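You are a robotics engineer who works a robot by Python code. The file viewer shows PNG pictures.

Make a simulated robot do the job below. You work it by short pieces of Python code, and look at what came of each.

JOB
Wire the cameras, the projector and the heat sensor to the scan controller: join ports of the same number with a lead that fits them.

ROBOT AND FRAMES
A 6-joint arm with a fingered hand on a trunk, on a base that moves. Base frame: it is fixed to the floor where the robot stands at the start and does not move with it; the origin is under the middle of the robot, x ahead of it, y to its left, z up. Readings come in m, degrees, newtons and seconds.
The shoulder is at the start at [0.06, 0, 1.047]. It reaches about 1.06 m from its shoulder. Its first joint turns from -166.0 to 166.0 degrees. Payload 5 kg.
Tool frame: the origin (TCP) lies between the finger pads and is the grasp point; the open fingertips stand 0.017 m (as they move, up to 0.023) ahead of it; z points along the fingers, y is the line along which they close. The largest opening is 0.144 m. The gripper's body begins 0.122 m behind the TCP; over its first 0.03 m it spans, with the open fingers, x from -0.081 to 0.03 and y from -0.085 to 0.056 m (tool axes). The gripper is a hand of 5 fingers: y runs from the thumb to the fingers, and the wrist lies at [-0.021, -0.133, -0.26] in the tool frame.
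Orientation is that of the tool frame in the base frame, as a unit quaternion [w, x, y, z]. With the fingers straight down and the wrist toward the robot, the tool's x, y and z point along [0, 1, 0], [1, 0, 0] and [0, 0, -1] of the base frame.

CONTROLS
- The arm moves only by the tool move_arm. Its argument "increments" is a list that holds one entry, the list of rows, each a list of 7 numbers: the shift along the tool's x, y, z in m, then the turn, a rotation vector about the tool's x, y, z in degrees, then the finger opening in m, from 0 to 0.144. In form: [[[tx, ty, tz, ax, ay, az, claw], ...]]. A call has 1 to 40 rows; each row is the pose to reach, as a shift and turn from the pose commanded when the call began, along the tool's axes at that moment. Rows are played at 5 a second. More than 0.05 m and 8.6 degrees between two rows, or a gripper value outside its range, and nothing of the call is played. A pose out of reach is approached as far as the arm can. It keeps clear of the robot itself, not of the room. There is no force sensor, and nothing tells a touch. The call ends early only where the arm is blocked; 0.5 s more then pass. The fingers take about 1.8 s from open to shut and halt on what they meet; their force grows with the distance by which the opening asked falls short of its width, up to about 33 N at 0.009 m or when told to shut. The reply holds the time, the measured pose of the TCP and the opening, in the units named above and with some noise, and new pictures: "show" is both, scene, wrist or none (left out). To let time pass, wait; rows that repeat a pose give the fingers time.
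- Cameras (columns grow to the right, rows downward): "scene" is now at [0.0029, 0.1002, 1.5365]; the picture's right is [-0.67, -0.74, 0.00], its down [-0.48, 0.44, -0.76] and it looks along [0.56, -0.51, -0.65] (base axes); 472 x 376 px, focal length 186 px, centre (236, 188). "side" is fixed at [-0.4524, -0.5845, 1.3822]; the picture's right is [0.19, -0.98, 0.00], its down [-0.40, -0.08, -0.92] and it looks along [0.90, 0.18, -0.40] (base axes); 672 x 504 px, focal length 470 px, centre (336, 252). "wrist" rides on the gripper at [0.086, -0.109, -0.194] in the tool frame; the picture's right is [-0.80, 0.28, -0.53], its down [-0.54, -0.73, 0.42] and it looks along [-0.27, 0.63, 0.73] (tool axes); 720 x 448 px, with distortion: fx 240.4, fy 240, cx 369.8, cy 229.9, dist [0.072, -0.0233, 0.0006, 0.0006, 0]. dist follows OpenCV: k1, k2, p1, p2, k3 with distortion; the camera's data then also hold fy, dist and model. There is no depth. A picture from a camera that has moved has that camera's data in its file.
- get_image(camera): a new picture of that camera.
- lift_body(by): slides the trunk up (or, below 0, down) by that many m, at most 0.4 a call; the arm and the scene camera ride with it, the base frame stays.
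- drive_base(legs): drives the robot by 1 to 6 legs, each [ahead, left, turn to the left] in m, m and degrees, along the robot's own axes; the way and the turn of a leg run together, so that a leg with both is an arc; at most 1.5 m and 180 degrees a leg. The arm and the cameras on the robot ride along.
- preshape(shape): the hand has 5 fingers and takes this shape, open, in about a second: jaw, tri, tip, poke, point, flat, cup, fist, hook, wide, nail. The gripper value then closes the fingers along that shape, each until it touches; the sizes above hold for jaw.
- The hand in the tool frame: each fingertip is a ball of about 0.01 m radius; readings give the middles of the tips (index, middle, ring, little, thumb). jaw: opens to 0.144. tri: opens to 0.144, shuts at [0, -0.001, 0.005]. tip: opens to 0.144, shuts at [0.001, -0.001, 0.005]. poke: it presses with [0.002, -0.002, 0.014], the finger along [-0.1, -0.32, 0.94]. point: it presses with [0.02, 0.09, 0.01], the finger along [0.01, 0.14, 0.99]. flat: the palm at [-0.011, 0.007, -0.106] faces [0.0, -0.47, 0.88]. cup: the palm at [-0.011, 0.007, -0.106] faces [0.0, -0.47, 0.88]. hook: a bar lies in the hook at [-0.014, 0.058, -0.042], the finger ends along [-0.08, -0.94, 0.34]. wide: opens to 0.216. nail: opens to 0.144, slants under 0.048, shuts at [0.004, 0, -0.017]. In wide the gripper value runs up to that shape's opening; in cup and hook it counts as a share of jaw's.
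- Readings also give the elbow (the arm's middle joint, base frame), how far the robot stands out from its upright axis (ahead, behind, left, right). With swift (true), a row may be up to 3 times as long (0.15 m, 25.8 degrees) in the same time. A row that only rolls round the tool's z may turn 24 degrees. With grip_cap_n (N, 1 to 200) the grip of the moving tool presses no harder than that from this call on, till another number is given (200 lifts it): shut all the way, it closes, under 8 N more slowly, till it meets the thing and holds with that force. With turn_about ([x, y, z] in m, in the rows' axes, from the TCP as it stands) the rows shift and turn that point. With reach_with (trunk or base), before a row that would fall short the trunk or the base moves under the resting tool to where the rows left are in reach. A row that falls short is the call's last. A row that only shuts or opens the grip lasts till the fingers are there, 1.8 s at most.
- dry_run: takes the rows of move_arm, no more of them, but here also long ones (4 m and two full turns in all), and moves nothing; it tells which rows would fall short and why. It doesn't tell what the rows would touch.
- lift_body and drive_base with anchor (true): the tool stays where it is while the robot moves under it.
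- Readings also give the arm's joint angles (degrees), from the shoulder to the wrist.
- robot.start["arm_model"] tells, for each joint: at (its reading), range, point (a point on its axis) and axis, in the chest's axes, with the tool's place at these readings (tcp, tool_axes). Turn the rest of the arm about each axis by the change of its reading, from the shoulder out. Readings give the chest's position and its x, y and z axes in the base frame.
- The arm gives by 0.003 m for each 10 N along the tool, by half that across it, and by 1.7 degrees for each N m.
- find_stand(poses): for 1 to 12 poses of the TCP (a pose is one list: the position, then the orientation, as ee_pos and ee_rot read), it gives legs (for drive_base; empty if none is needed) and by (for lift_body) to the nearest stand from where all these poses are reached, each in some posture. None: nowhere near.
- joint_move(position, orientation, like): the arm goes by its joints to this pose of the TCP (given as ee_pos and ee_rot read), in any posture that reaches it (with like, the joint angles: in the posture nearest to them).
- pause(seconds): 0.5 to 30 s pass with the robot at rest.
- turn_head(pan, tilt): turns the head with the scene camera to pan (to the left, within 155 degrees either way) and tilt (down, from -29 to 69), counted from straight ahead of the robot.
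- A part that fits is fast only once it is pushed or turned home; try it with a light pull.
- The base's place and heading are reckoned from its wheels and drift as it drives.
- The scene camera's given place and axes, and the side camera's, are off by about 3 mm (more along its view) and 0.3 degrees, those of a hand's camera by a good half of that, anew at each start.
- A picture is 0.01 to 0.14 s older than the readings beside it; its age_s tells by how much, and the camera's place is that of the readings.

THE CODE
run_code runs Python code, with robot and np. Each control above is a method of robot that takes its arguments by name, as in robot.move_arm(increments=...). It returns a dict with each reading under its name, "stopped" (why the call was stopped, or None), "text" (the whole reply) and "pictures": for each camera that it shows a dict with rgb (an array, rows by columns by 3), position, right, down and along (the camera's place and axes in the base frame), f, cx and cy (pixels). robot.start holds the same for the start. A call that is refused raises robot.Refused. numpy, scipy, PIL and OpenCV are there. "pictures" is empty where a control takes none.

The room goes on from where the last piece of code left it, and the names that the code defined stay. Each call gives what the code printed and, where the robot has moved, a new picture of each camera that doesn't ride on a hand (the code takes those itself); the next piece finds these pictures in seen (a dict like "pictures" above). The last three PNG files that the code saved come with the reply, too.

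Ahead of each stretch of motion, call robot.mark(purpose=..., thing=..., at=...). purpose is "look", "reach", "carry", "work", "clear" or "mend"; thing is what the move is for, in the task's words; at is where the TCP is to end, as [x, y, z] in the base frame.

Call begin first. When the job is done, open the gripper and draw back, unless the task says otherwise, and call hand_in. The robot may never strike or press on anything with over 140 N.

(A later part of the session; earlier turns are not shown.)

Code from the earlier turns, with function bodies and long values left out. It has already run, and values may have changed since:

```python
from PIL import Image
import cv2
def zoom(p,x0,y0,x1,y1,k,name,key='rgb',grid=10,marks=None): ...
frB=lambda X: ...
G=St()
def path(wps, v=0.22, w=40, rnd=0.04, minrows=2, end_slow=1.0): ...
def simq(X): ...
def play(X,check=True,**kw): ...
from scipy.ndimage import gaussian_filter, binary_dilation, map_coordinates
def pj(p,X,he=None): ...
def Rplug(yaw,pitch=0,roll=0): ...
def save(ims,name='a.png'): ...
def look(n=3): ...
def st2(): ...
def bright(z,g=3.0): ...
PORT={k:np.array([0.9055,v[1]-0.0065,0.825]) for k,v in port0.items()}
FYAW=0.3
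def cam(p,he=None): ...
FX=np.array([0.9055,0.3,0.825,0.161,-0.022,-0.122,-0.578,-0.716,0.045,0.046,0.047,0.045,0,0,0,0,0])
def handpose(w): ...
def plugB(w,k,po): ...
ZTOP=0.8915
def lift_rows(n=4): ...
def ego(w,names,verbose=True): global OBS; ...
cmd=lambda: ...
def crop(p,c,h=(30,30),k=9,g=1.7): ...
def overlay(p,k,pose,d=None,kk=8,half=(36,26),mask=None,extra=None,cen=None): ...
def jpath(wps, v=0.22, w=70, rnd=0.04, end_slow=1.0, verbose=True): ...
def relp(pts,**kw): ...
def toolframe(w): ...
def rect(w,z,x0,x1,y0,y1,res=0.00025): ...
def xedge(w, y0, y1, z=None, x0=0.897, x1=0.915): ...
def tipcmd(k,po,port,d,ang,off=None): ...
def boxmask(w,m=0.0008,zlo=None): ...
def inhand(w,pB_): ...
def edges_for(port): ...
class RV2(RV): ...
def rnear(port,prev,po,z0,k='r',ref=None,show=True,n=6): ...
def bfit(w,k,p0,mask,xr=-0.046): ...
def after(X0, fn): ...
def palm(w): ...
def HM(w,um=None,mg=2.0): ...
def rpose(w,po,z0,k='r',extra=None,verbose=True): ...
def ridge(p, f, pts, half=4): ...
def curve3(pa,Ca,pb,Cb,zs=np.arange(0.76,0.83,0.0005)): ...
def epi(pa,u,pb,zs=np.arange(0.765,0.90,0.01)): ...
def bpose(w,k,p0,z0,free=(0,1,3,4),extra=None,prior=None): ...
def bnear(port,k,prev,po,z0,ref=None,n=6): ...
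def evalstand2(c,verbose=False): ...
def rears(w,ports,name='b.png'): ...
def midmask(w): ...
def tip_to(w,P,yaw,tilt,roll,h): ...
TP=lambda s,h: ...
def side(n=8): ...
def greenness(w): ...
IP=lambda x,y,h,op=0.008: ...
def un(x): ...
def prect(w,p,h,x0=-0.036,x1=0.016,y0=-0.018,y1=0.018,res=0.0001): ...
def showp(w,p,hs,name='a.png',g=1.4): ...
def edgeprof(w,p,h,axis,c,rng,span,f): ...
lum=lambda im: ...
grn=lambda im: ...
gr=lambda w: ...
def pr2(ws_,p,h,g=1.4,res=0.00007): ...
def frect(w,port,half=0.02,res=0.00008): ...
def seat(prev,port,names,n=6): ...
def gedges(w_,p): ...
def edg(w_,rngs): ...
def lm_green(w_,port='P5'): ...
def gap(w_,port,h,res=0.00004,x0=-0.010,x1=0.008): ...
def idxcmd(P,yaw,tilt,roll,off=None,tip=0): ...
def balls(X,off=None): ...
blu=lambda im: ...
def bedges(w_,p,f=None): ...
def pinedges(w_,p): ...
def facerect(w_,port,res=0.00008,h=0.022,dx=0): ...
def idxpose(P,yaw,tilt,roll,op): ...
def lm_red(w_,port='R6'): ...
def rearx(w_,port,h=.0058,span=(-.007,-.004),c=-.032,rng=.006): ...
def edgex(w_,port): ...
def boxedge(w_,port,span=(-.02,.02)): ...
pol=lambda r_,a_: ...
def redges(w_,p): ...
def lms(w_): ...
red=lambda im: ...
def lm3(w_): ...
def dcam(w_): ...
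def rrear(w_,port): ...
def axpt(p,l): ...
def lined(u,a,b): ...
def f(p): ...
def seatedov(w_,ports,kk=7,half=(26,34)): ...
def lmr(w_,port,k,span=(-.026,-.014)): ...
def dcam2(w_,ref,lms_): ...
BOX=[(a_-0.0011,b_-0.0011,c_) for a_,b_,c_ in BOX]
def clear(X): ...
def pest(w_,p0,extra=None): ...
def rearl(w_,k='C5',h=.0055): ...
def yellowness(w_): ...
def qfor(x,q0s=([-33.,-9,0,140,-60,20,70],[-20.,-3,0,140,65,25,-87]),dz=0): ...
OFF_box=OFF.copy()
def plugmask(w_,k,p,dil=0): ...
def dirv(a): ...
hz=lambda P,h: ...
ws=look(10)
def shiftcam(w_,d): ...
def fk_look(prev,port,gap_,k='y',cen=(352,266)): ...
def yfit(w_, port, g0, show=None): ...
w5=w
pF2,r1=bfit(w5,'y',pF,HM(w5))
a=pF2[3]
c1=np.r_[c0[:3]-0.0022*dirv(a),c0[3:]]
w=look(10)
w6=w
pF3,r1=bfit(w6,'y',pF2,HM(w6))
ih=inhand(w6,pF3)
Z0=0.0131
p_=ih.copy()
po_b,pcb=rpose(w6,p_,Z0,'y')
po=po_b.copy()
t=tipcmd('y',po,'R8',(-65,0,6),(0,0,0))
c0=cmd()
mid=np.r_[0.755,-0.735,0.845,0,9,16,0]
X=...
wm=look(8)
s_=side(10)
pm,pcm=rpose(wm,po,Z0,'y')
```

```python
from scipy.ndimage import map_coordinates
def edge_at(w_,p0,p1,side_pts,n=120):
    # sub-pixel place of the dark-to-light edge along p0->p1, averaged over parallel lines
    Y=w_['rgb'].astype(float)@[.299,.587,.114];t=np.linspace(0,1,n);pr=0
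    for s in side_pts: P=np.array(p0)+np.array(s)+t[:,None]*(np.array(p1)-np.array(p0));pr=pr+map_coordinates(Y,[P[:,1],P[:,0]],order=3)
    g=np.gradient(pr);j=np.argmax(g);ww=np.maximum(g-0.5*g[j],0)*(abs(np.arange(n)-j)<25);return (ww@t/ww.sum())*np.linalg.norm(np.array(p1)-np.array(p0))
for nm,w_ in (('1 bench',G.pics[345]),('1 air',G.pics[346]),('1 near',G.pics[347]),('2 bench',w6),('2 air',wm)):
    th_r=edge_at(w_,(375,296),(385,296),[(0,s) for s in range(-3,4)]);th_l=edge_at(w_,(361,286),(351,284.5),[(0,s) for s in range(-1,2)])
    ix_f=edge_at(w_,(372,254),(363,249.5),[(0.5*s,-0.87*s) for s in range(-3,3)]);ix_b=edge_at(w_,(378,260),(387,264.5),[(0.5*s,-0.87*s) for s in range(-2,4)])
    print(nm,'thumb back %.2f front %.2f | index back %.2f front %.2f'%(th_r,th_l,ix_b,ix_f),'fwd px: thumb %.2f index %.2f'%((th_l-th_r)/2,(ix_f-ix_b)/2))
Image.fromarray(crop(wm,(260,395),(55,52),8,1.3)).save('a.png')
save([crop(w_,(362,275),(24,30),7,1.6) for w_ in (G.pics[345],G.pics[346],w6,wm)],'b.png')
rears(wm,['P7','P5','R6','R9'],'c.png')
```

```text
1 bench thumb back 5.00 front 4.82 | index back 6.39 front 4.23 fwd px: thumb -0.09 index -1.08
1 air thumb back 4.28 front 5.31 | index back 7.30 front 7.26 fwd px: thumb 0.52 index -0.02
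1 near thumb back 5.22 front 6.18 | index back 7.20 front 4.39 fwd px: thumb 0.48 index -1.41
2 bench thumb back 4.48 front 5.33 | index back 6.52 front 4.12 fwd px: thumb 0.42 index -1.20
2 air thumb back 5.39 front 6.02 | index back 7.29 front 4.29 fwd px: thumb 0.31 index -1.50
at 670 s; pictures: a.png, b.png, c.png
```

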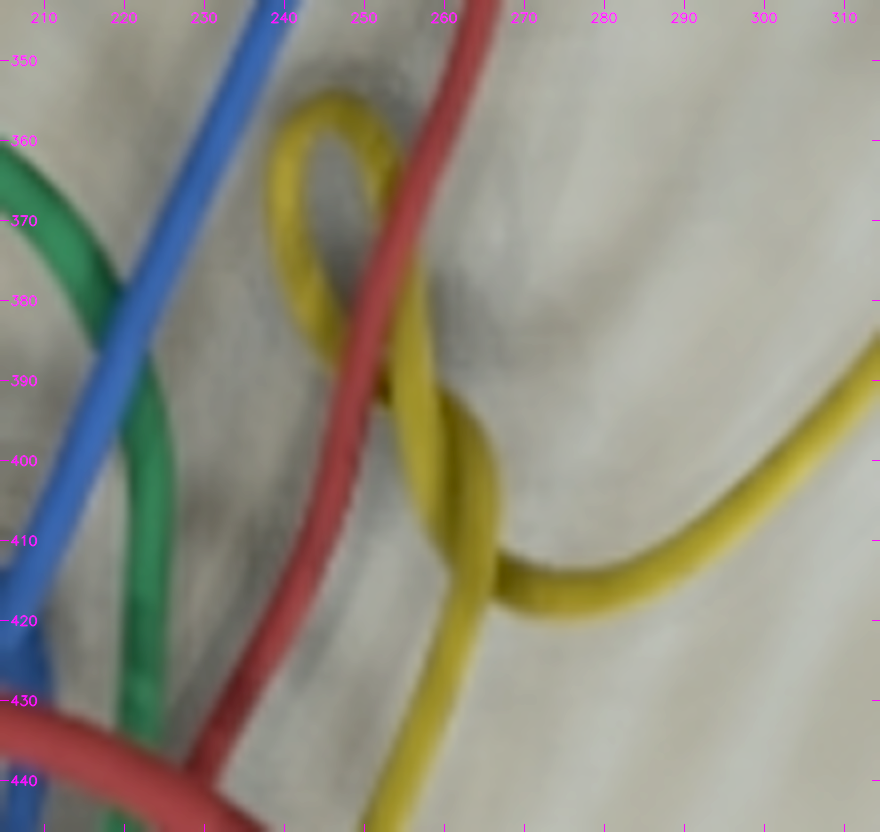

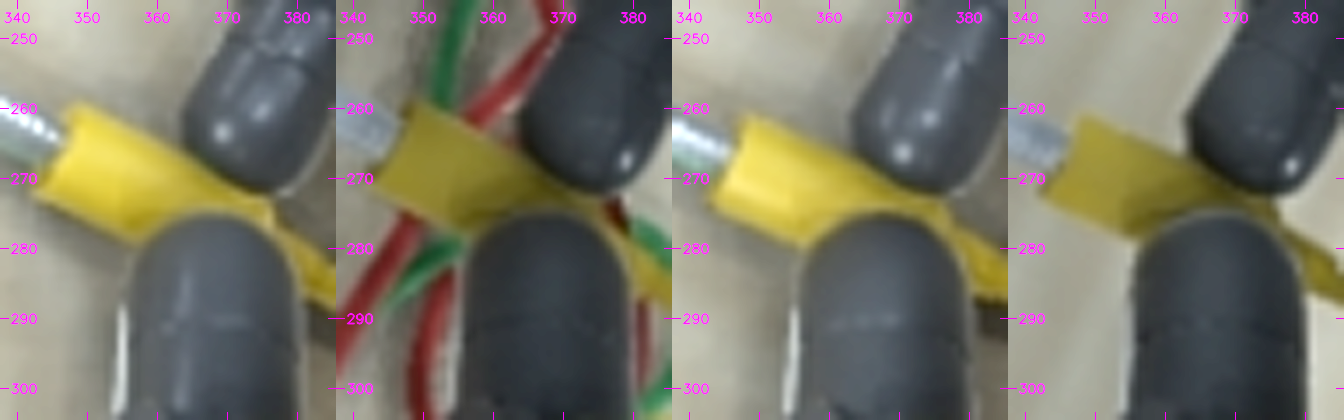

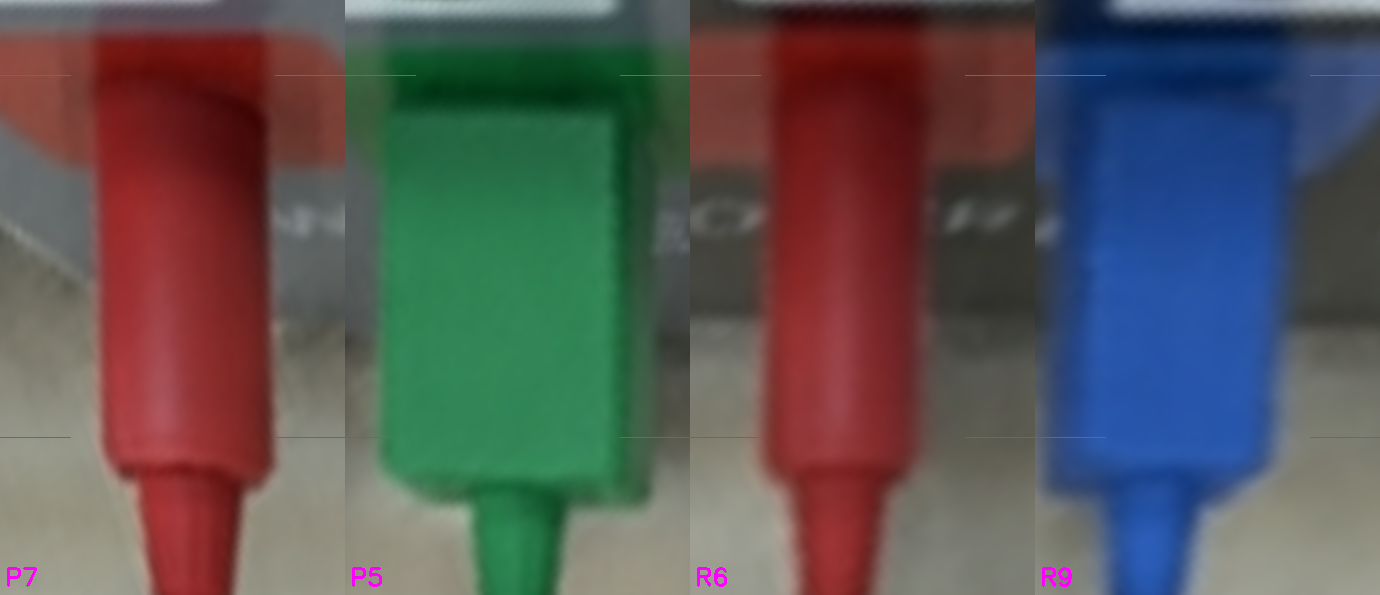

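```python
ego(wm,['R8']);print('hand-cmd',((handpose(wm)[0]-G.cp)*1000).round(2))
p_=pm.copy();p_[4]=-7.0;po,_=rpose(wm,p_,Z0,'y');po[5]=-17.0
OFF=np.array([0.003,0.0,-0.0005])
t=tipcmd('y',po,'R8',(-58,0,4),(0,0,0));print(t)
X=path([np.r_[0.783,-0.790,0.828,0.5*(G.cpar+t[3:]),0],np.r_[t,0]],v=0.08,rnd=0.03,end_slow=1.4);print(len(X),simq(X))
robot.mark(purpose='carry',thing='yellow lead, plug for port 8 of the right camera',at=frB(X[-1,:3]).tolist())
play(X)
ws8=ws;ws=look(10);ws['corr']=np.zeros(6);st2()
Image.fromarray(cv2.resize(bright(ws['rgb'],1.2),None,fx=1.6,fy=1.6,interpolation=cv2.INTER_CUBIC)).save('a.png')
s_=side(10);Image.fromarray(bright(zoom(s_,420,240,650,350,6,None),1.2)).save('c.png')
ps,pcs=rpose(ws,po,Z0,'y')
save([crop(ws,(355,268),(48,36),7,1.3),overlay(toolframe(ws),'y',po,kk=7,half=(48,36),cen=(355,268))],'b.png')
```

```text
resid [('R8', [-0.0, -0.0], 0.09)]
corr mm [ 0.54 -0.23  0.31] [-0.008 -0.013  0.003] face [0.9068 0.2981 0.8203] [45.11 46.01 48.15 45.02]
hand-cmd [ 5.   -1.27 -1.77]
in hand [26.85  4.23 10.29] [ 2.7 -7. ] colour pitch -7.7 +- 0.4 (5.05, 1.57)
[ 0.7951 -0.8087  0.811  -2.5995  6.0747 17.2088]
10 {'err': np.float64(0.0001), 'smin': np.float64(0.083), 'dq': array([1., 3., 0., 3., 0., 1., 1.]), 'q': array([ 36.,  40.,   0.,  69., -34.,  66.,  48.]), 'lo': array([ 33.,  24.,   0.,  69., -34.,  58.,  48.]), 'hi': array([ 36.,  40.,   0.,  90., -33.,  66.,  55.])}
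t 672.7 tcp [ 0.8007 -0.8095  0.8124] [-2.13  6.26 17.22] dev mm [ 5.5 -0.8  1.4] [0.47 0.18 0.01] open 0.0053 tips [  4.9  12.4 -16.3   4.1 -13.9 -18.3]
in hand [27.03  3.74 10.27] [ 1.2 -7. ] colour pitch -10.0 +- 0.3 (5.44, 1.88)
at 673 s; pictures: scene, side, a.png, c.png, b.png
```

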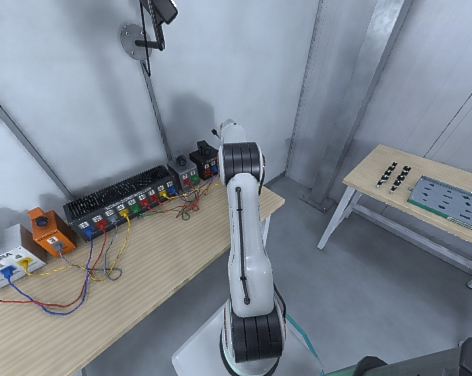

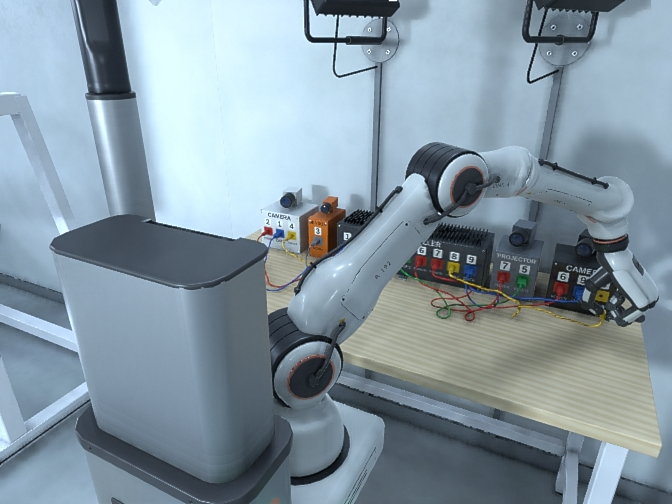

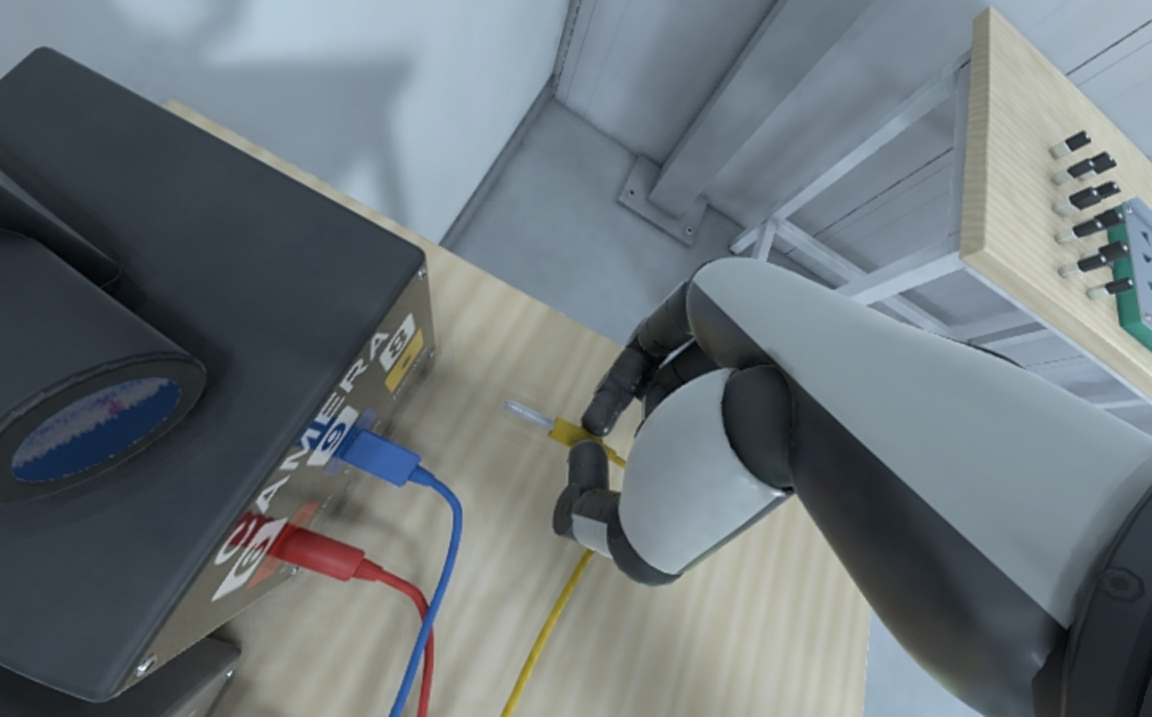

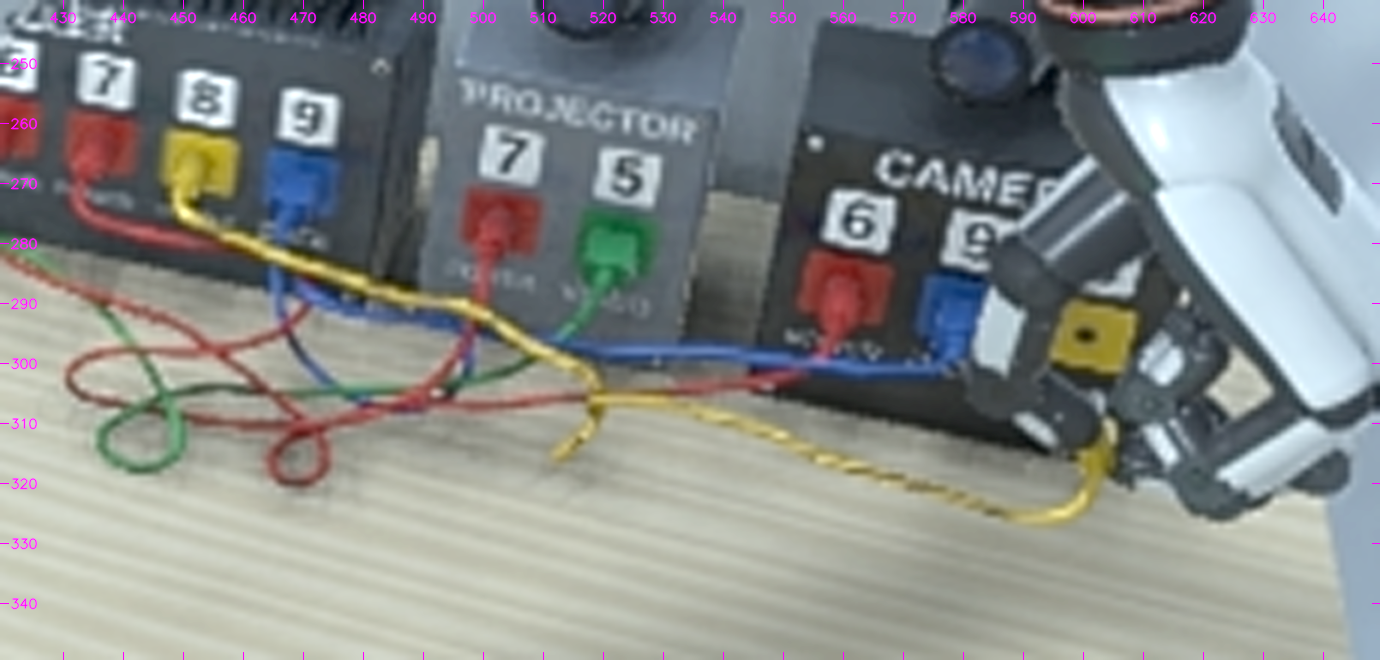

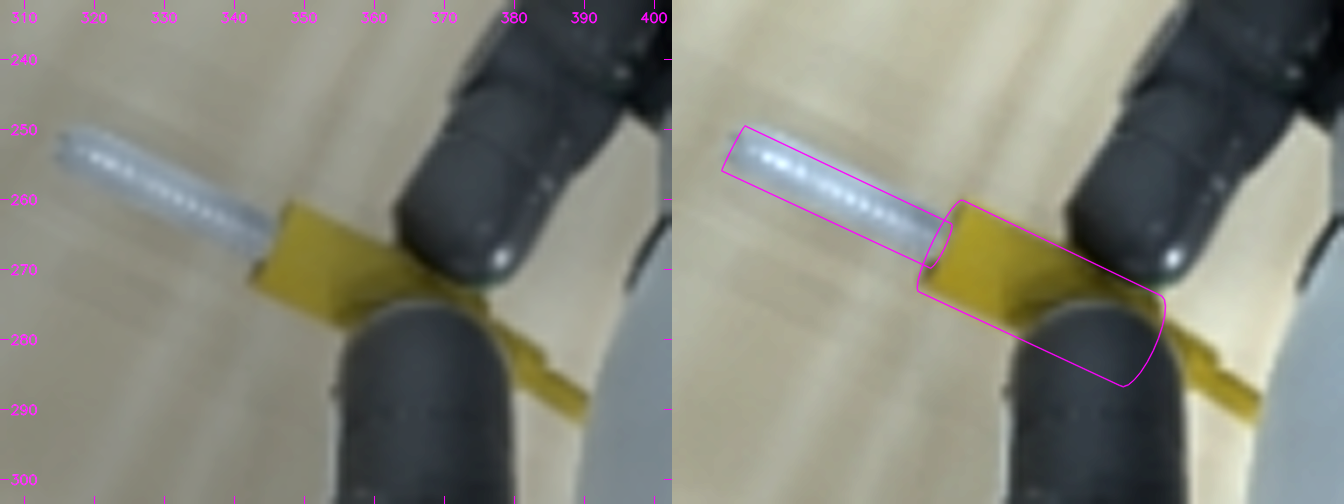

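```python
def fing(w_):
    th_r=edge_at(w_,(375,296),(385,296),[(0,s) for s in range(-3,4)]);th_l=edge_at(w_,(361,286),(351,284.5),[(0,s) for s in range(-1,2)]);th_l2=edge_at(w_,(361,296),(351,296),[(0,s) for s in range(-3,4)])
    ix_f=edge_at(w_,(372,254),(363,249.5),[(0.5*s,-0.87*s) for s in range(-3,3)]);ix_b=edge_at(w_,(378,260),(387,264.5),[(0.5*s,-0.87*s) for s in range(-2,4)])
    return 'thumb back %.2f front %.2f %.2f | index back %.2f front %.2f'%(th_r,th_l,th_l2,ix_b,ix_f)+' fwd px: thumb %.2f index %.2f'%((th_l-th_r)/2,(ix_f-ix_b)/2)+str((w_['tips'][:,0]*1000).round(1))
for nm,w_ in (('1 bench',G.pics[345]),('1 near',G.pics[347]),('1 in',G.pics[348]),('2 bench',w6),('2 mid',wm),('2 stand',ws)): print(nm,fing(w_))
ego(ws,['R8']);print('ego',cam(ws)[0],'hand-cmd',((handpose(ws)[0]-G.cp)*1000).round(2))
dcam2(ws,wm,[('R6','r'),('R9','b')])
print([np.round(lmr(w_,*l),2).tolist() for w_ in (wm,ws) for l in [('R6','r'),('R9','b')]])
save([facerect(ws,'R8'),facerect(wm,'R8')]);rears(ws,['R6','R9'],'b.png')
save([crop(w_,(352,268),(34,26),7,1.6) for w_ in (w6,wm,ws)],'c.png')
```

```text
1 bench thumb back 5.00 front 4.82 5.36 | index back 6.39 front 4.23 fwd px: thumb -0.09 index -1.08[5.  3.1]
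1 near thumb back 5.22 front 6.18 6.18 | index back 7.20 front 4.39 fwd px: thumb 0.48 index -1.41[5.  3.8]
1 in thumb back 5.33 front 6.01 6.13 | index back 9.51 front 4.36 fwd px: thumb 0.34 index -2.58[5.  3.8]
2 bench thumb back 4.48 front 5.33 5.39 | index back 6.52 front 4.12 fwd px: thumb 0.42 index -1.20[4.9 2.7]
2 mid thumb back 5.39 front 6.02 5.74 | index back 7.29 front 4.29 fwd px: thumb 0.31 index -1.50[4.9 2.7]
2 stand thumb back 5.02 front 6.34 6.32 | index back 7.34 front 4.27 fwd px: thumb 0.66 index -1.54[4.9 4.1]
resid [('R8', [0.0, 0.01], 0.11)]
corr mm [-0.31  0.53 -0.16] [0.01  0.006 0.001] face [0.9068 0.3067 0.8201] [45.11 46.01 48.17 45.05]
ego [ 0.8663 -0.7685  1.0372] hand-cmd [ 5.77 -0.91  0.  ]
landmarks [-0.37  0.76] slopes [-0.23 -0.02] cam error y,z [ 0.86 -5.42] res [0. 0.]
[[1.23, 0.12], [0.99, 0.3], [0.86, -0.23], [1.74, -0.02]]
at 673 s; pictures: a.png, b.png, c.png
```

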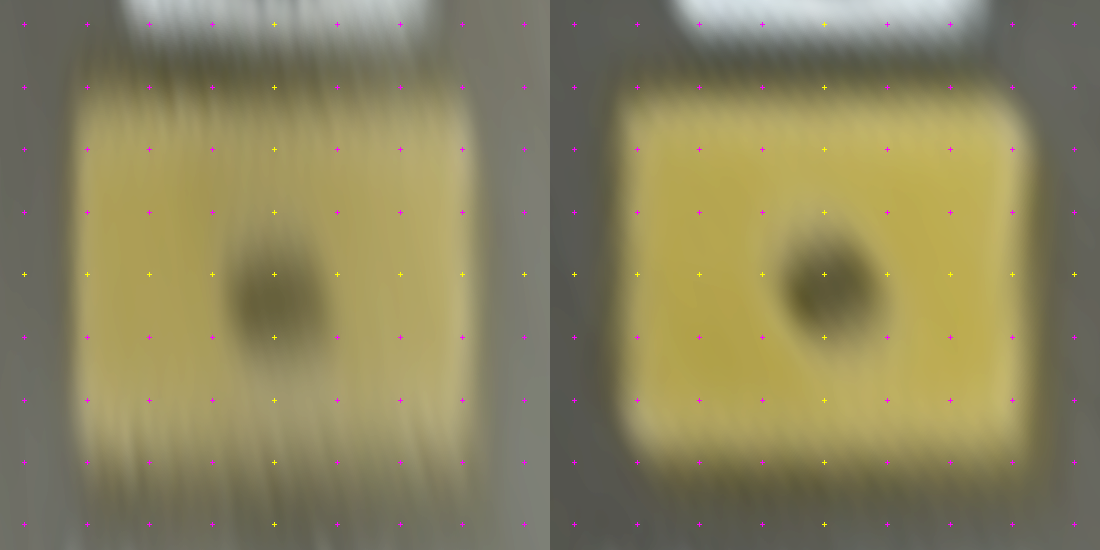

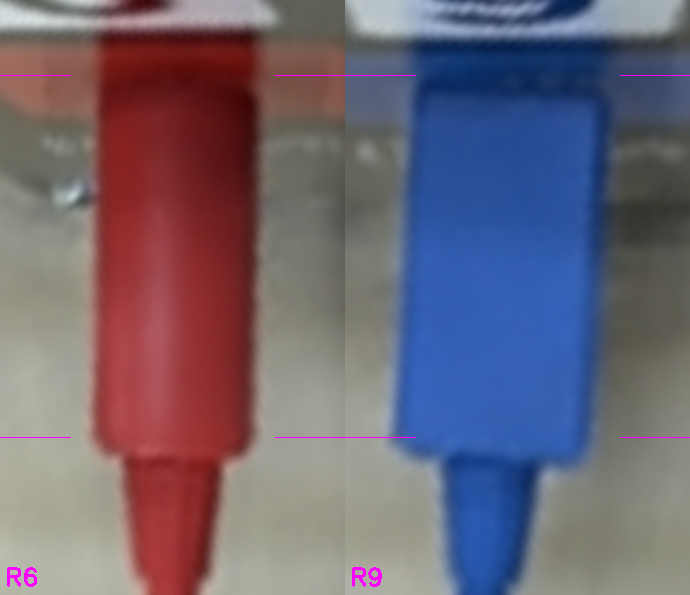

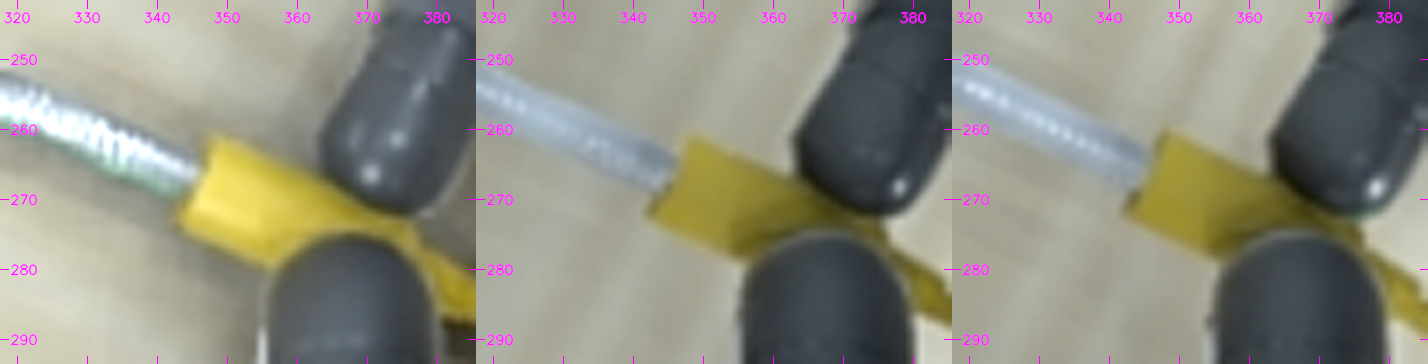

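```python
def facestrip(w_,y0,y1,z0,z1,res=0.0001,port='R8'):
    ys=np.arange(y1,y0,-res);zs=np.arange(z1,z0,-res);YY,ZZ=np.meshgrid(ys,zs);P=PORT[port]+np.stack([0*YY,YY,ZZ],-1)@Rplug(FYAW).T
    uv=pj(w_,P).astype(np.float32);return ys,zs,cv2.remap(w_['rgb'].astype(np.float32),uv[...,0],uv[...,1],cv2.INTER_CUBIC)
Rref=[p for p in G.pics if 'corr' in p and 'dist' in p and 0.80<cam(p)[0][0]<0.88 and cam(p)[0][1]<-0.62 and cam(p)[0][2]>1.0];print([(p['i'],cam(p)[0].round(3).tolist()) for p in Rref])
ims=[];prof={}
for w_ in Rref:
    ys,zs,im=facestrip(w_,-0.028,0.118,-0.02,0.045);ims.append(cv2.resize(np.clip(im*1.4,0,255).astype(np.uint8),None,fx=0.45,fy=0.45,interpolation=cv2.INTER_AREA))
    Y=im@[.299,.587,.114];out=[]
    pr=Y[(zs>0.024)&(zs<0.036)].mean(0);g=gaussian_filter(pr,4,order=1)
    for yc in (0,0.04505,0.0901):
        e=[]
        for sgn in (1,-1):
            m=abs(ys-(yc+sgn*0.0135))<0.004;gg=g*sgn*m;j=np.argmax(gg);ww=np.maximum(gg-0.5*gg[j],0);e.append(ww@ys/ww.sum()-yc)
        out.append((round(np.mean(e)*1000,2),round((e[0]-e[1])*1000,2)))
    print(w_['i'],[(float(a),float(b)) for a,b in out])
if len(ims)%2: ims.append(0*ims[0])
Image.fromarray(np.vstack([np.hstack(ims[i:i+2]) for i in range(0,len(ims),2)])).save('a.png')
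```

```text
[(304, [0.855, -0.677, 1.03]), (325, [0.836, -0.754, 1.004]), (328, [0.848, -0.72, 1.023]), (360, [0.814, -0.689, 1.071]), (361, [0.866, -0.769, 1.037])]
304 [(0.11, 23.92), (0.07, 24.06), (0.05, 24.03)]
325 [(nan, nan), (nan, nan), (nan, nan)]
328 [(nan, nan), (nan, nan), (-0.74, 24.46)]
360 [(0.05, 24.31), (0.06, 24.11), (0.05, 24.21)]
361 [(0.06, 24.13), (-0.04, 23.99), (0.03, 24.06)]
at 673 s; pictures: a.png
```

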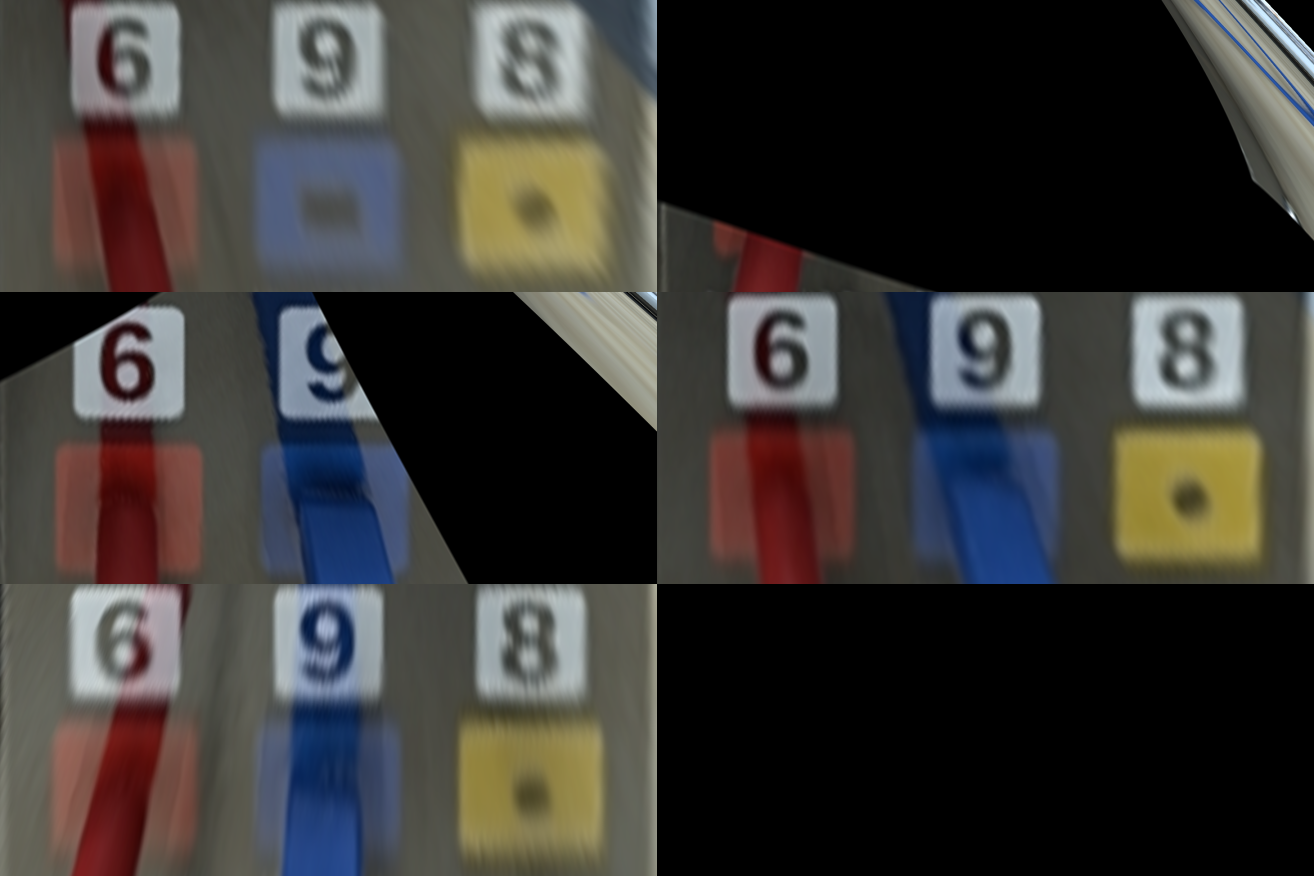

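```python
p_=ps.copy();p_[4]=-8.2;po,_=rpose(ws,p_,Z0,'y');po[5]=-17.0
AOFF=np.array([-0.4,-0.15,0.0]);OFF=np.array([0.0048,-0.0009,0.0002])
t2=tipcmd('y',po,'R8',(-7,0,0.2),(0,0,0));print(t2,clear(t2+[0.036,0,0,0,0,0]))
X=path([np.r_[t2,0]],v=0.07,end_slow=1.6)
robot.mark(purpose='carry',thing='yellow lead, plug for port 8 of the right camera',at=frB(X[-1,:3]).tolist())
play(X)
wn,pf=rnear('R8',ws,po,Z0,k='y',show=False);print(fing(wn))
print([np.round(lmr(w_,*l),2).tolist() for w_ in (ws,wn) for l in [('R6','r'),('R9','b')]])
save([overlay(wn,'y',np.r_[PORT['R8'],FYAW,0,0],kk=7,half=(50,36),cen=(335,260)),overlay(toolframe(wn),'y',pf,kk=7,half=(50,36),cen=(335,260))])
Image.fromarray(cv2.resize(bright(wn['rgb'],1.3),None,fx=1.6,fy=1.6,interpolation=cv2.INTER_CUBIC)).save('b.png')
```

```text
in hand [26.88  3.48  9.8 ] [ 0.4 -8.2] colour pitch -10.3 +- 0.5 (5.46, 1.81)
[ 0.8448 -0.8081  0.8062 -0.4742  7.9385 17.0521] [[11 12 17 41 90 35 38]]
in hand [26.67  3.62  9.83] [ 0.6 -8.2] colour pitch -15.4 +- 0.3 (7.53, 3.66)
dev [ 5.4 -0.5  0.7] tips [  4.9  12.4 -16.3   4.1 -13.9 -18.3] hand-cmd [5.6  0.77 2.1 ] edge [0.29 0.33 0.4 ] cam x -1.8
plug change [-0.21  0.14  0.25] >> tip [-6.35  1.77  1.93] [ 0.4 -0.2 -0.2] if unmoved [-6.14  1.51  1.85]
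thumb back 5.01 front 6.42 6.35 | index back 7.33 front 4.31 fwd px: thumb 0.70 index -1.51[4.9 4.1]
[[0.86, -0.23], [1.74, -0.02], [1.68, -0.2], [0.74, 0.0]]
at 675 s; pictures: scene, side, a.png, b.png
```

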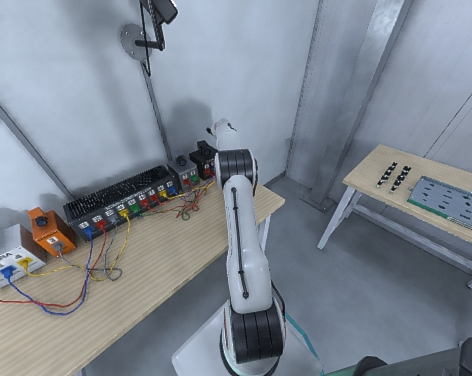

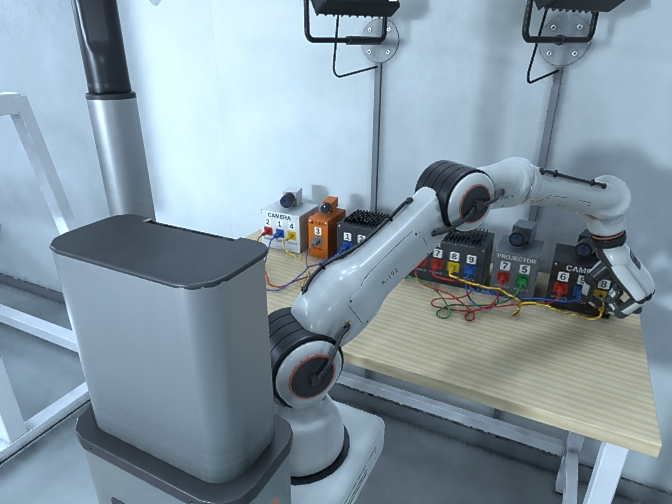

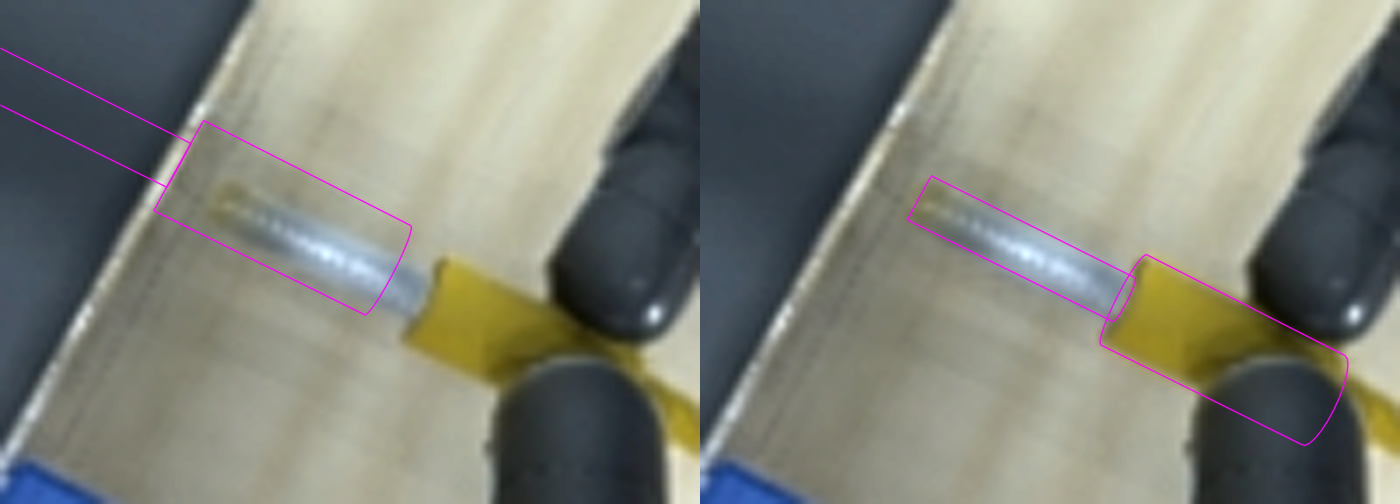

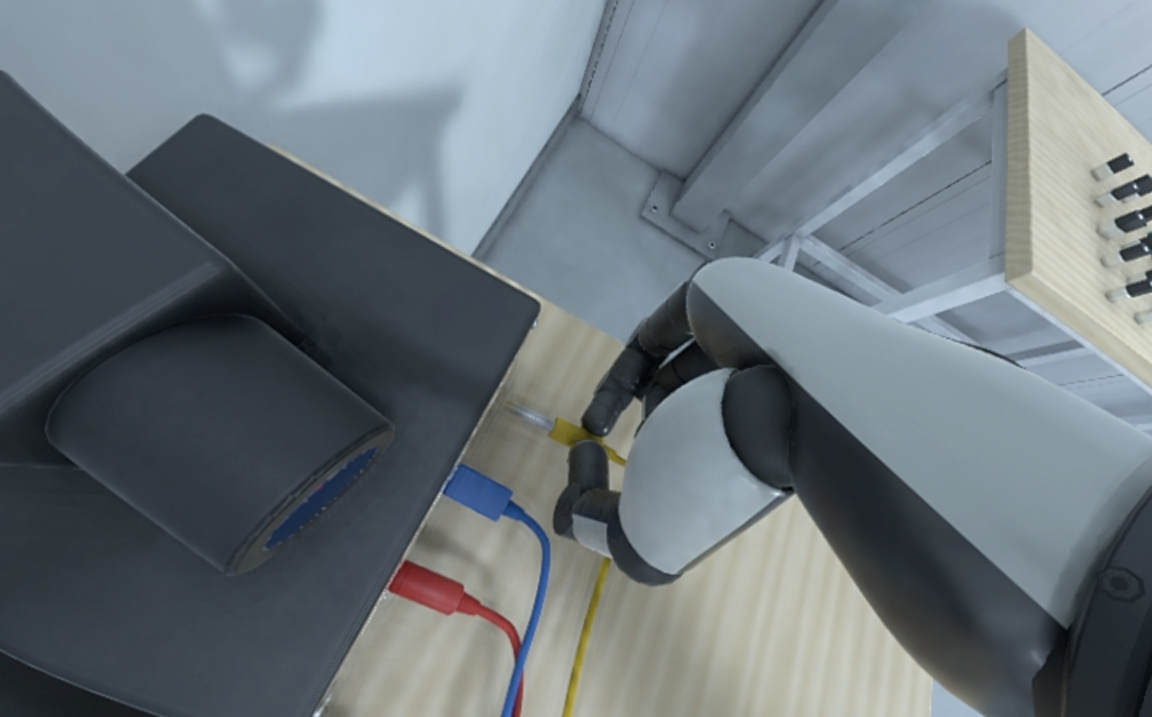

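```python
print(BOX)
wk=dict(wn);wk['corr']=ws['corr'].copy()
print('kin',cam(wk)[0],'track',cam(wn)[0],np.degrees(wn['corr'][3:]-wk['corr'][3:]))
ims=[]
for w_ in (ws,wk,wn):
    xs,im=rect(w_,ZTOP,0.895,0.935,-0.85,-0.68,0.00013);ims.append(np.ascontiguousarray(np.clip(im[::-1,::-1]*1.8,0,255).astype(np.uint8)))
print([i.shape for i in ims]);im=np.vstack(ims)
for y in (-0.69,-0.84): c=int((-0.68-y)/0.00013);cv2.line(im,(c,0),(c,im.shape[0]),(255,0,255),1)
Image.fromarray(im).save('a.png')
ims=[]
for w_ in (ws,wk,wn):
    xs,im=rect(w_,PORT['R9'][2],0.872,0.912,-0.78,-0.705,0.00013);ims.append(np.ascontiguousarray(np.clip(im[::-1,::-1]*1.6,0,255).astype(np.uint8)))
im=np.vstack(ims)
for y in (PORT['R6'][1],PORT['R9'][1]):
    for s in (-0.0063,0.0063) if y>-0.74 else (-0.0075,0.0075): c=int((-0.705-y+s)/0.00013);cv2.line(im,(c,0),(c,im.shape[0]),(255,0,255),1)
Image.fromarray(im).save('b.png')
```

```text
[(0.1879, 0.0419, 0.8915), (0.009899999999999999, -0.0571, 0.8915), (-0.0881, -0.5271, 0.8915), (-0.1061, -0.5091, 0.9065), (-0.5521, -0.6571, 0.8915), (-0.6890999999999999, -0.8371, 0.8915), (0.27690000000000003, -0.9061, 0.7617)]
kin [ 0.9091 -0.7654  1.0332] track [ 0.909  -0.7633  1.0358] [0.1521 0.0827 0.03  ]
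[(308, 1308, 3), (308, 1308, 3), (308, 1308, 3)]
at 675 s; pictures: a.png, b.png
```

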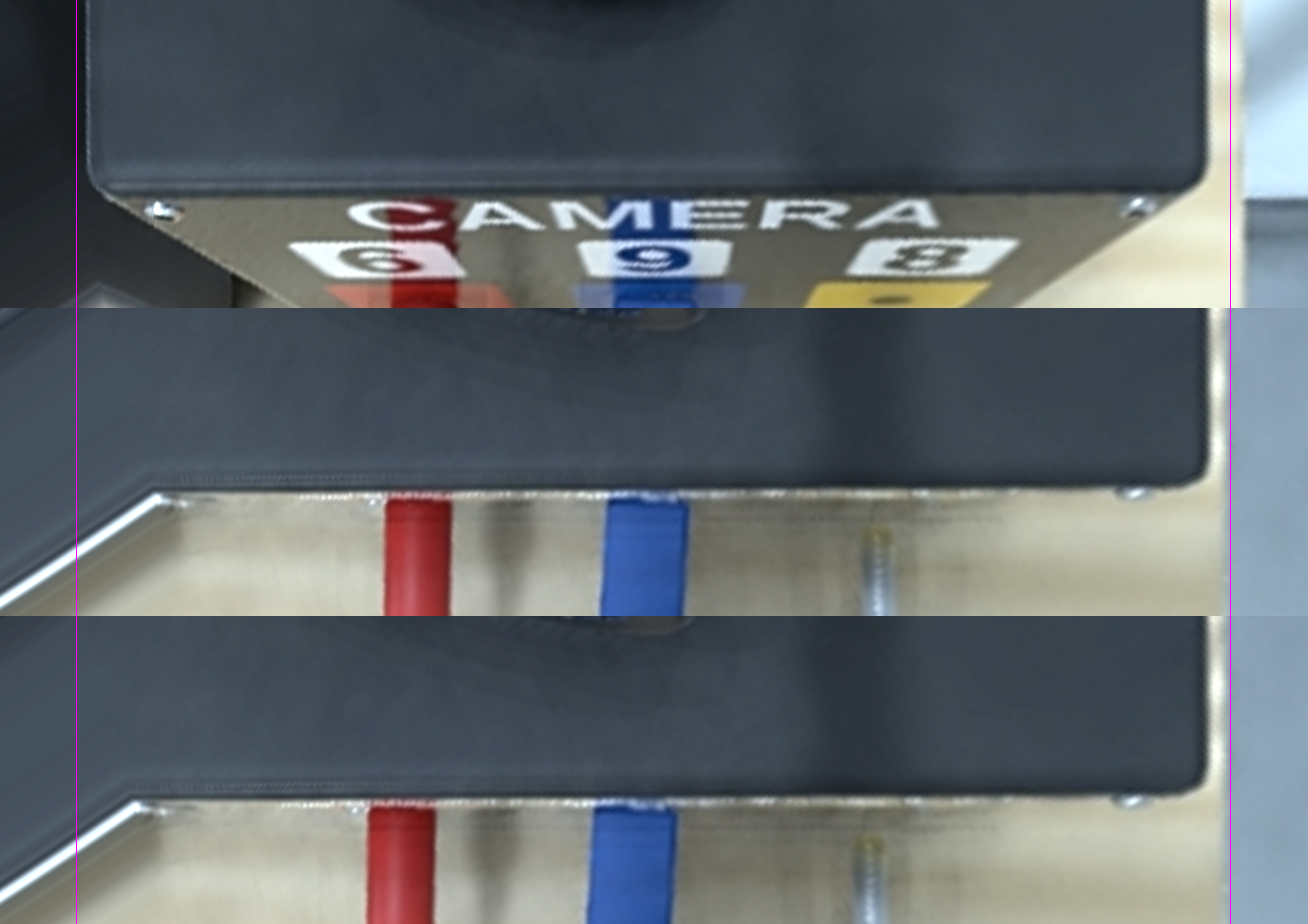

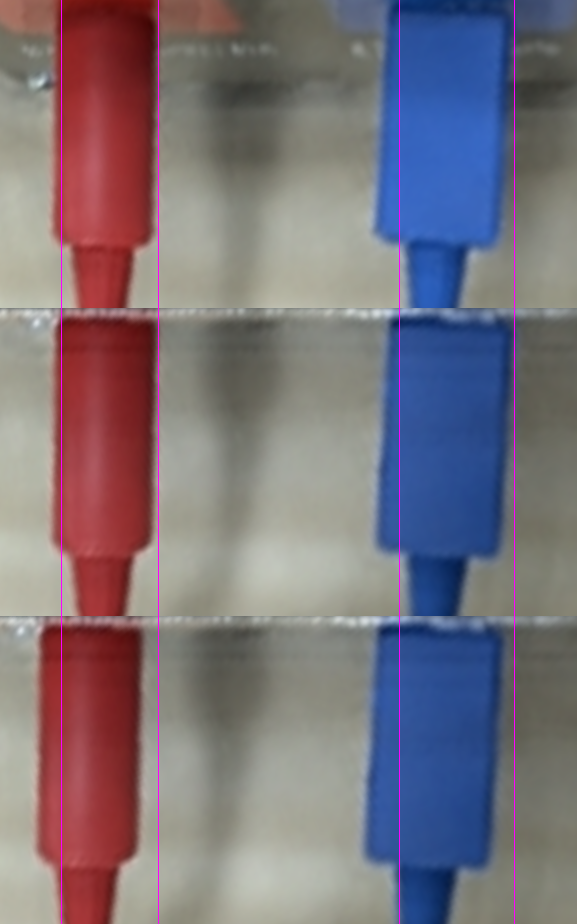

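```python
def yedges(w_):
    out=[];c=cam(w_)[0];zp=PORT['R9'][2]
    for port,cs,h,f2 in (('R6',(-0.0055,0.0071),0.0,red),('R9',(-0.0059,0.0092),0.003,blu)):
        pg_=np.r_[PORT[port],FYAW,0,0]
        v=np.mean([edgeprof(w_,pg_,h,'y',c_0,.002,(-.026,-.012),f)[0] for f in (lum,f2) for c_0 in cs]);out.append((v,(c[1]-PORT[port][1])/(c[2]-zp-h)))
    pg_=np.r_[0.9108+0.03,-0.8371,ZTOP,FYAW,0,0];out.append((edgeprof(w_,pg_,0,'y',0.0,.003,(-.022,-.008),lum)[0],(c[1]+0.8371)/(c[2]-ZTOP)))
    return np.array(out)
E0=yedges(ws)
def regR(w_,verbose=True):
    w_['corr']=ws['corr'].copy()
    for it in range(2):
        E=yedges(w_);dv=E[:,0]-E0[:,0];A=np.c_[np.ones(3),-E[:,1]];d=np.linalg.lstsq(A,dv,rcond=None)[0]
        if verbose: print('landmarks',dv.round(2),'slopes',E[:,1].round(2),'cam error y,z',d.round(2),'res',(dv-A@d).round(2))
        shiftcam(w_,[0,-d[0]/1000,-d[1]/1000])
    return w_
print(E0.round(2));regR(wn)
for p_ in (pf,po):
    t_,a_=plugB(wn,'y',p_);print('tip',((t_-PORT['R8'])*1000).round(2),a_.round(1))
print('hand-cmd',((handpose(wn)[0]-G.cp)*1000).round(2))
```

```text
[[ 0.84 -0.23]
 [ 2.16 -0.02]
 [ 0.16  0.47]]
landmarks [ 0.08 -0.31 -0.27] slopes [-0.22 -0.    0.51] cam error y,z [-0.13  0.37] res [ 0.13 -0.18  0.05]
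landmarks [ 0.13 -0.18  0.06] slopes [-0.22 -0.    0.51] cam error y,z [-0.   -0.01] res [ 0.13 -0.18  0.05]
tip [-6.34  0.49 -1.23] [ 0.4 -0.2 -0. ]
tip [-6.13  0.24 -1.31] [ 0.1 -0.3  0. ]
hand-cmd [ 5.61 -0.46 -1.06]
at 675 s; pictures: none, as the robot has not moved
```

```python
robot.mark(purpose='work',thing='yellow lead, plug into port 8 of the right camera',at=frB(G.cp+[0.010,0,0.001]).tolist())
relp([(1.5,-0.3,1.2),(4,-0.3,1.2),(6.5,-0.3,1.2),(8.7,-0.3,1.2),(10,-0.3,1.2)])
def nearR(g_ref=None,n=6):
    w_=look(n);regR(w_,False);E=yedges(w_)
    try: p2,_=rpose(w_,po,Z0,'y',extra=boxmask(w_,0.001),verbose=False)
    except Exception as ex_: p2=po.copy();print('no fit')
    t_,a_=plugB(w_,'y',p2);t0,_=plugB(w_,'y',po)
    print('dev',((G.mp-G.cp)*1000).round(1),'tips',(G.tips.ravel()*1000).round(1),'hand-cmd',((handpose(w_)[0]-G.cp)*1000).round(2),'lm res',(E[:,0]-E0[:,0]).round(2))
    print('plug change',((p2-po)[[0,1,3]]*[1000,1000,1]).round(2),'tip',((t_-PORT['R8'])*1000).round(2),a_.round(1),'if unmoved',((t0-PORT['R8'])*1000).round(2))
    save([overlay(toolframe(w_),'y',po,kk=7,half=(50,36),cen=(345,266)),crop(w_,(345,266),(50,36),7,1.5)]);return w_,p2
wn2,pf2=nearR()
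```

```text
dev [4.1 0.  1.6] tips [  4.9  12.4 -16.3   4.1 -13.9 -18.3] hand-cmd [ 4.33 -1.11 -0.04] lm res [ 0.18 -0.26  0.08]
plug change [-0.14  0.21  0.62] tip [ 2.41 -0.08  1.2 ] [ 0.8  0.1 -0.1] if unmoved [ 2.55 -0.58  1.05]
at 676 s; pictures: scene, side, a.png
```

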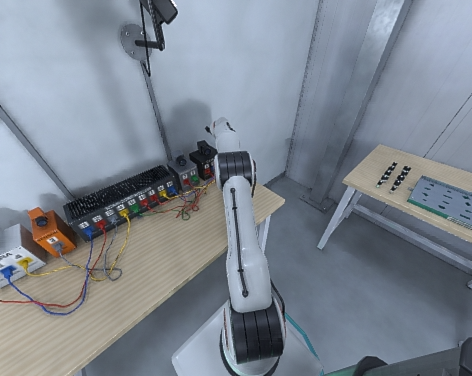

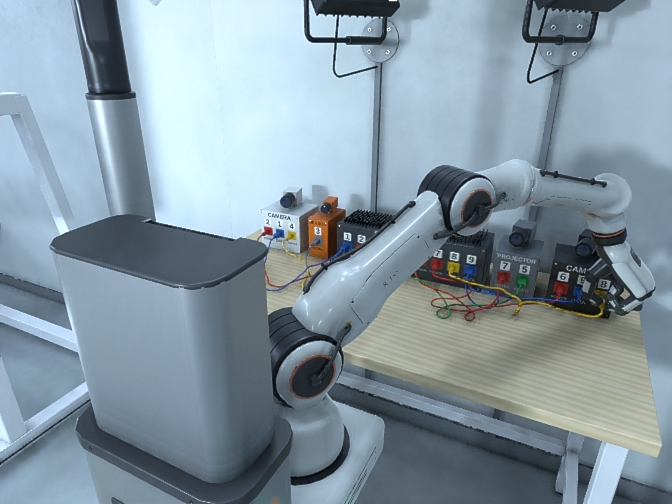

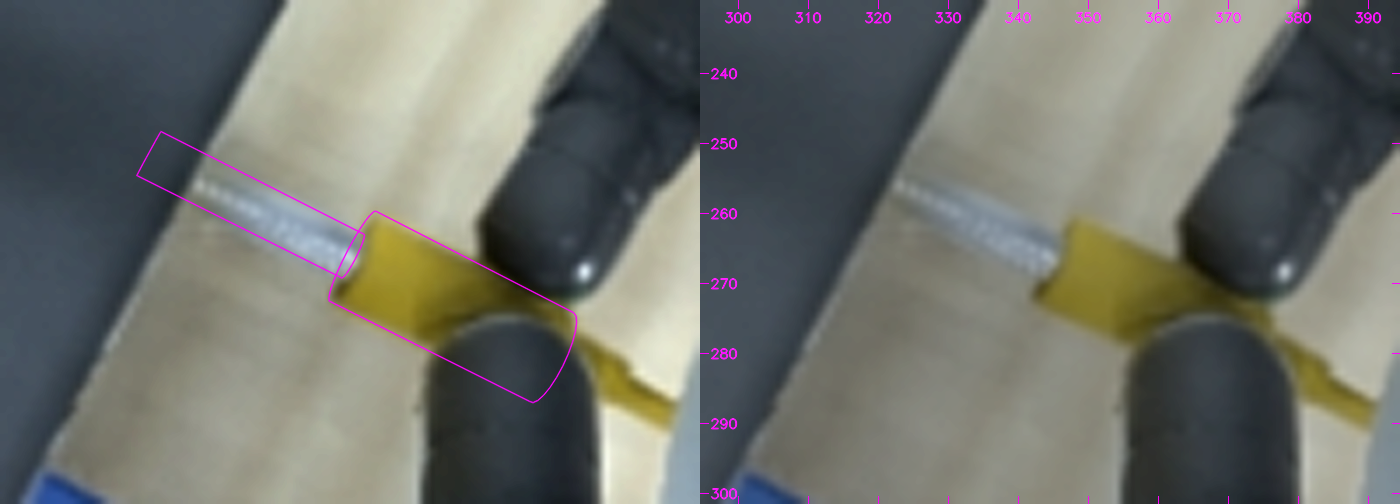

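```python
def edgex(w_):
    import warnings
    with warnings.catch_warnings():
        warnings.simplefilter('ignore');e=np.array([xedge(w_,*yr)[0]-FX[0] for yr in edges_for('R8')])
    return (np.nanpercentile(e,[25,50,75])*1000).round(2)
def rearsx(w_):
    return [edgeprof(w_,np.r_[PORT[p_],FYAW,0,0],h,'x',-0.030,.004,sp_,f)[0] for p_,h,sp_,f in (('R6',0.0,(0.004,0.0058),red),('R6',0.0,(-0.0042,-0.003),red),('R9',0.003,(-0.0045,-0.002),blu))]
for w_ in (wn,wn2): print(edgex(w_),rearsx(w_))
print(rearsx(ws))
relp([(1.5,0.3,-0.6),(3.0,0.4,-0.8)])
wn3,pf3=nearR();print(edgex(wn3),rearsx(wn3))
```

```text
[0.26 0.28 0.35] [-29.91, -29.68, -30.46]
[-0.88 -0.79 -0.73] [-31.49, -31.01, -31.8]
[-29.69, -30.26, -30.99]
dev [ 5.4 -0.5  0.8] tips [  4.9  12.4 -16.3   4.1 -13.9 -18.3] hand-cmd [ 5.71 -0.8  -0.38] lm res [ 0.15 -0.21  0.07]
plug change [-0.57 -0.14 -0.04] tip [ 6.35 -0.06 -0.09] [ 0.1 -0.1 -0. ] if unmoved [ 6.92  0.09 -0.05]
[0.38 0.44 0.5 ] [-30.25, -29.89, -30.63]
at 677 s; pictures: scene, side, a.png
```

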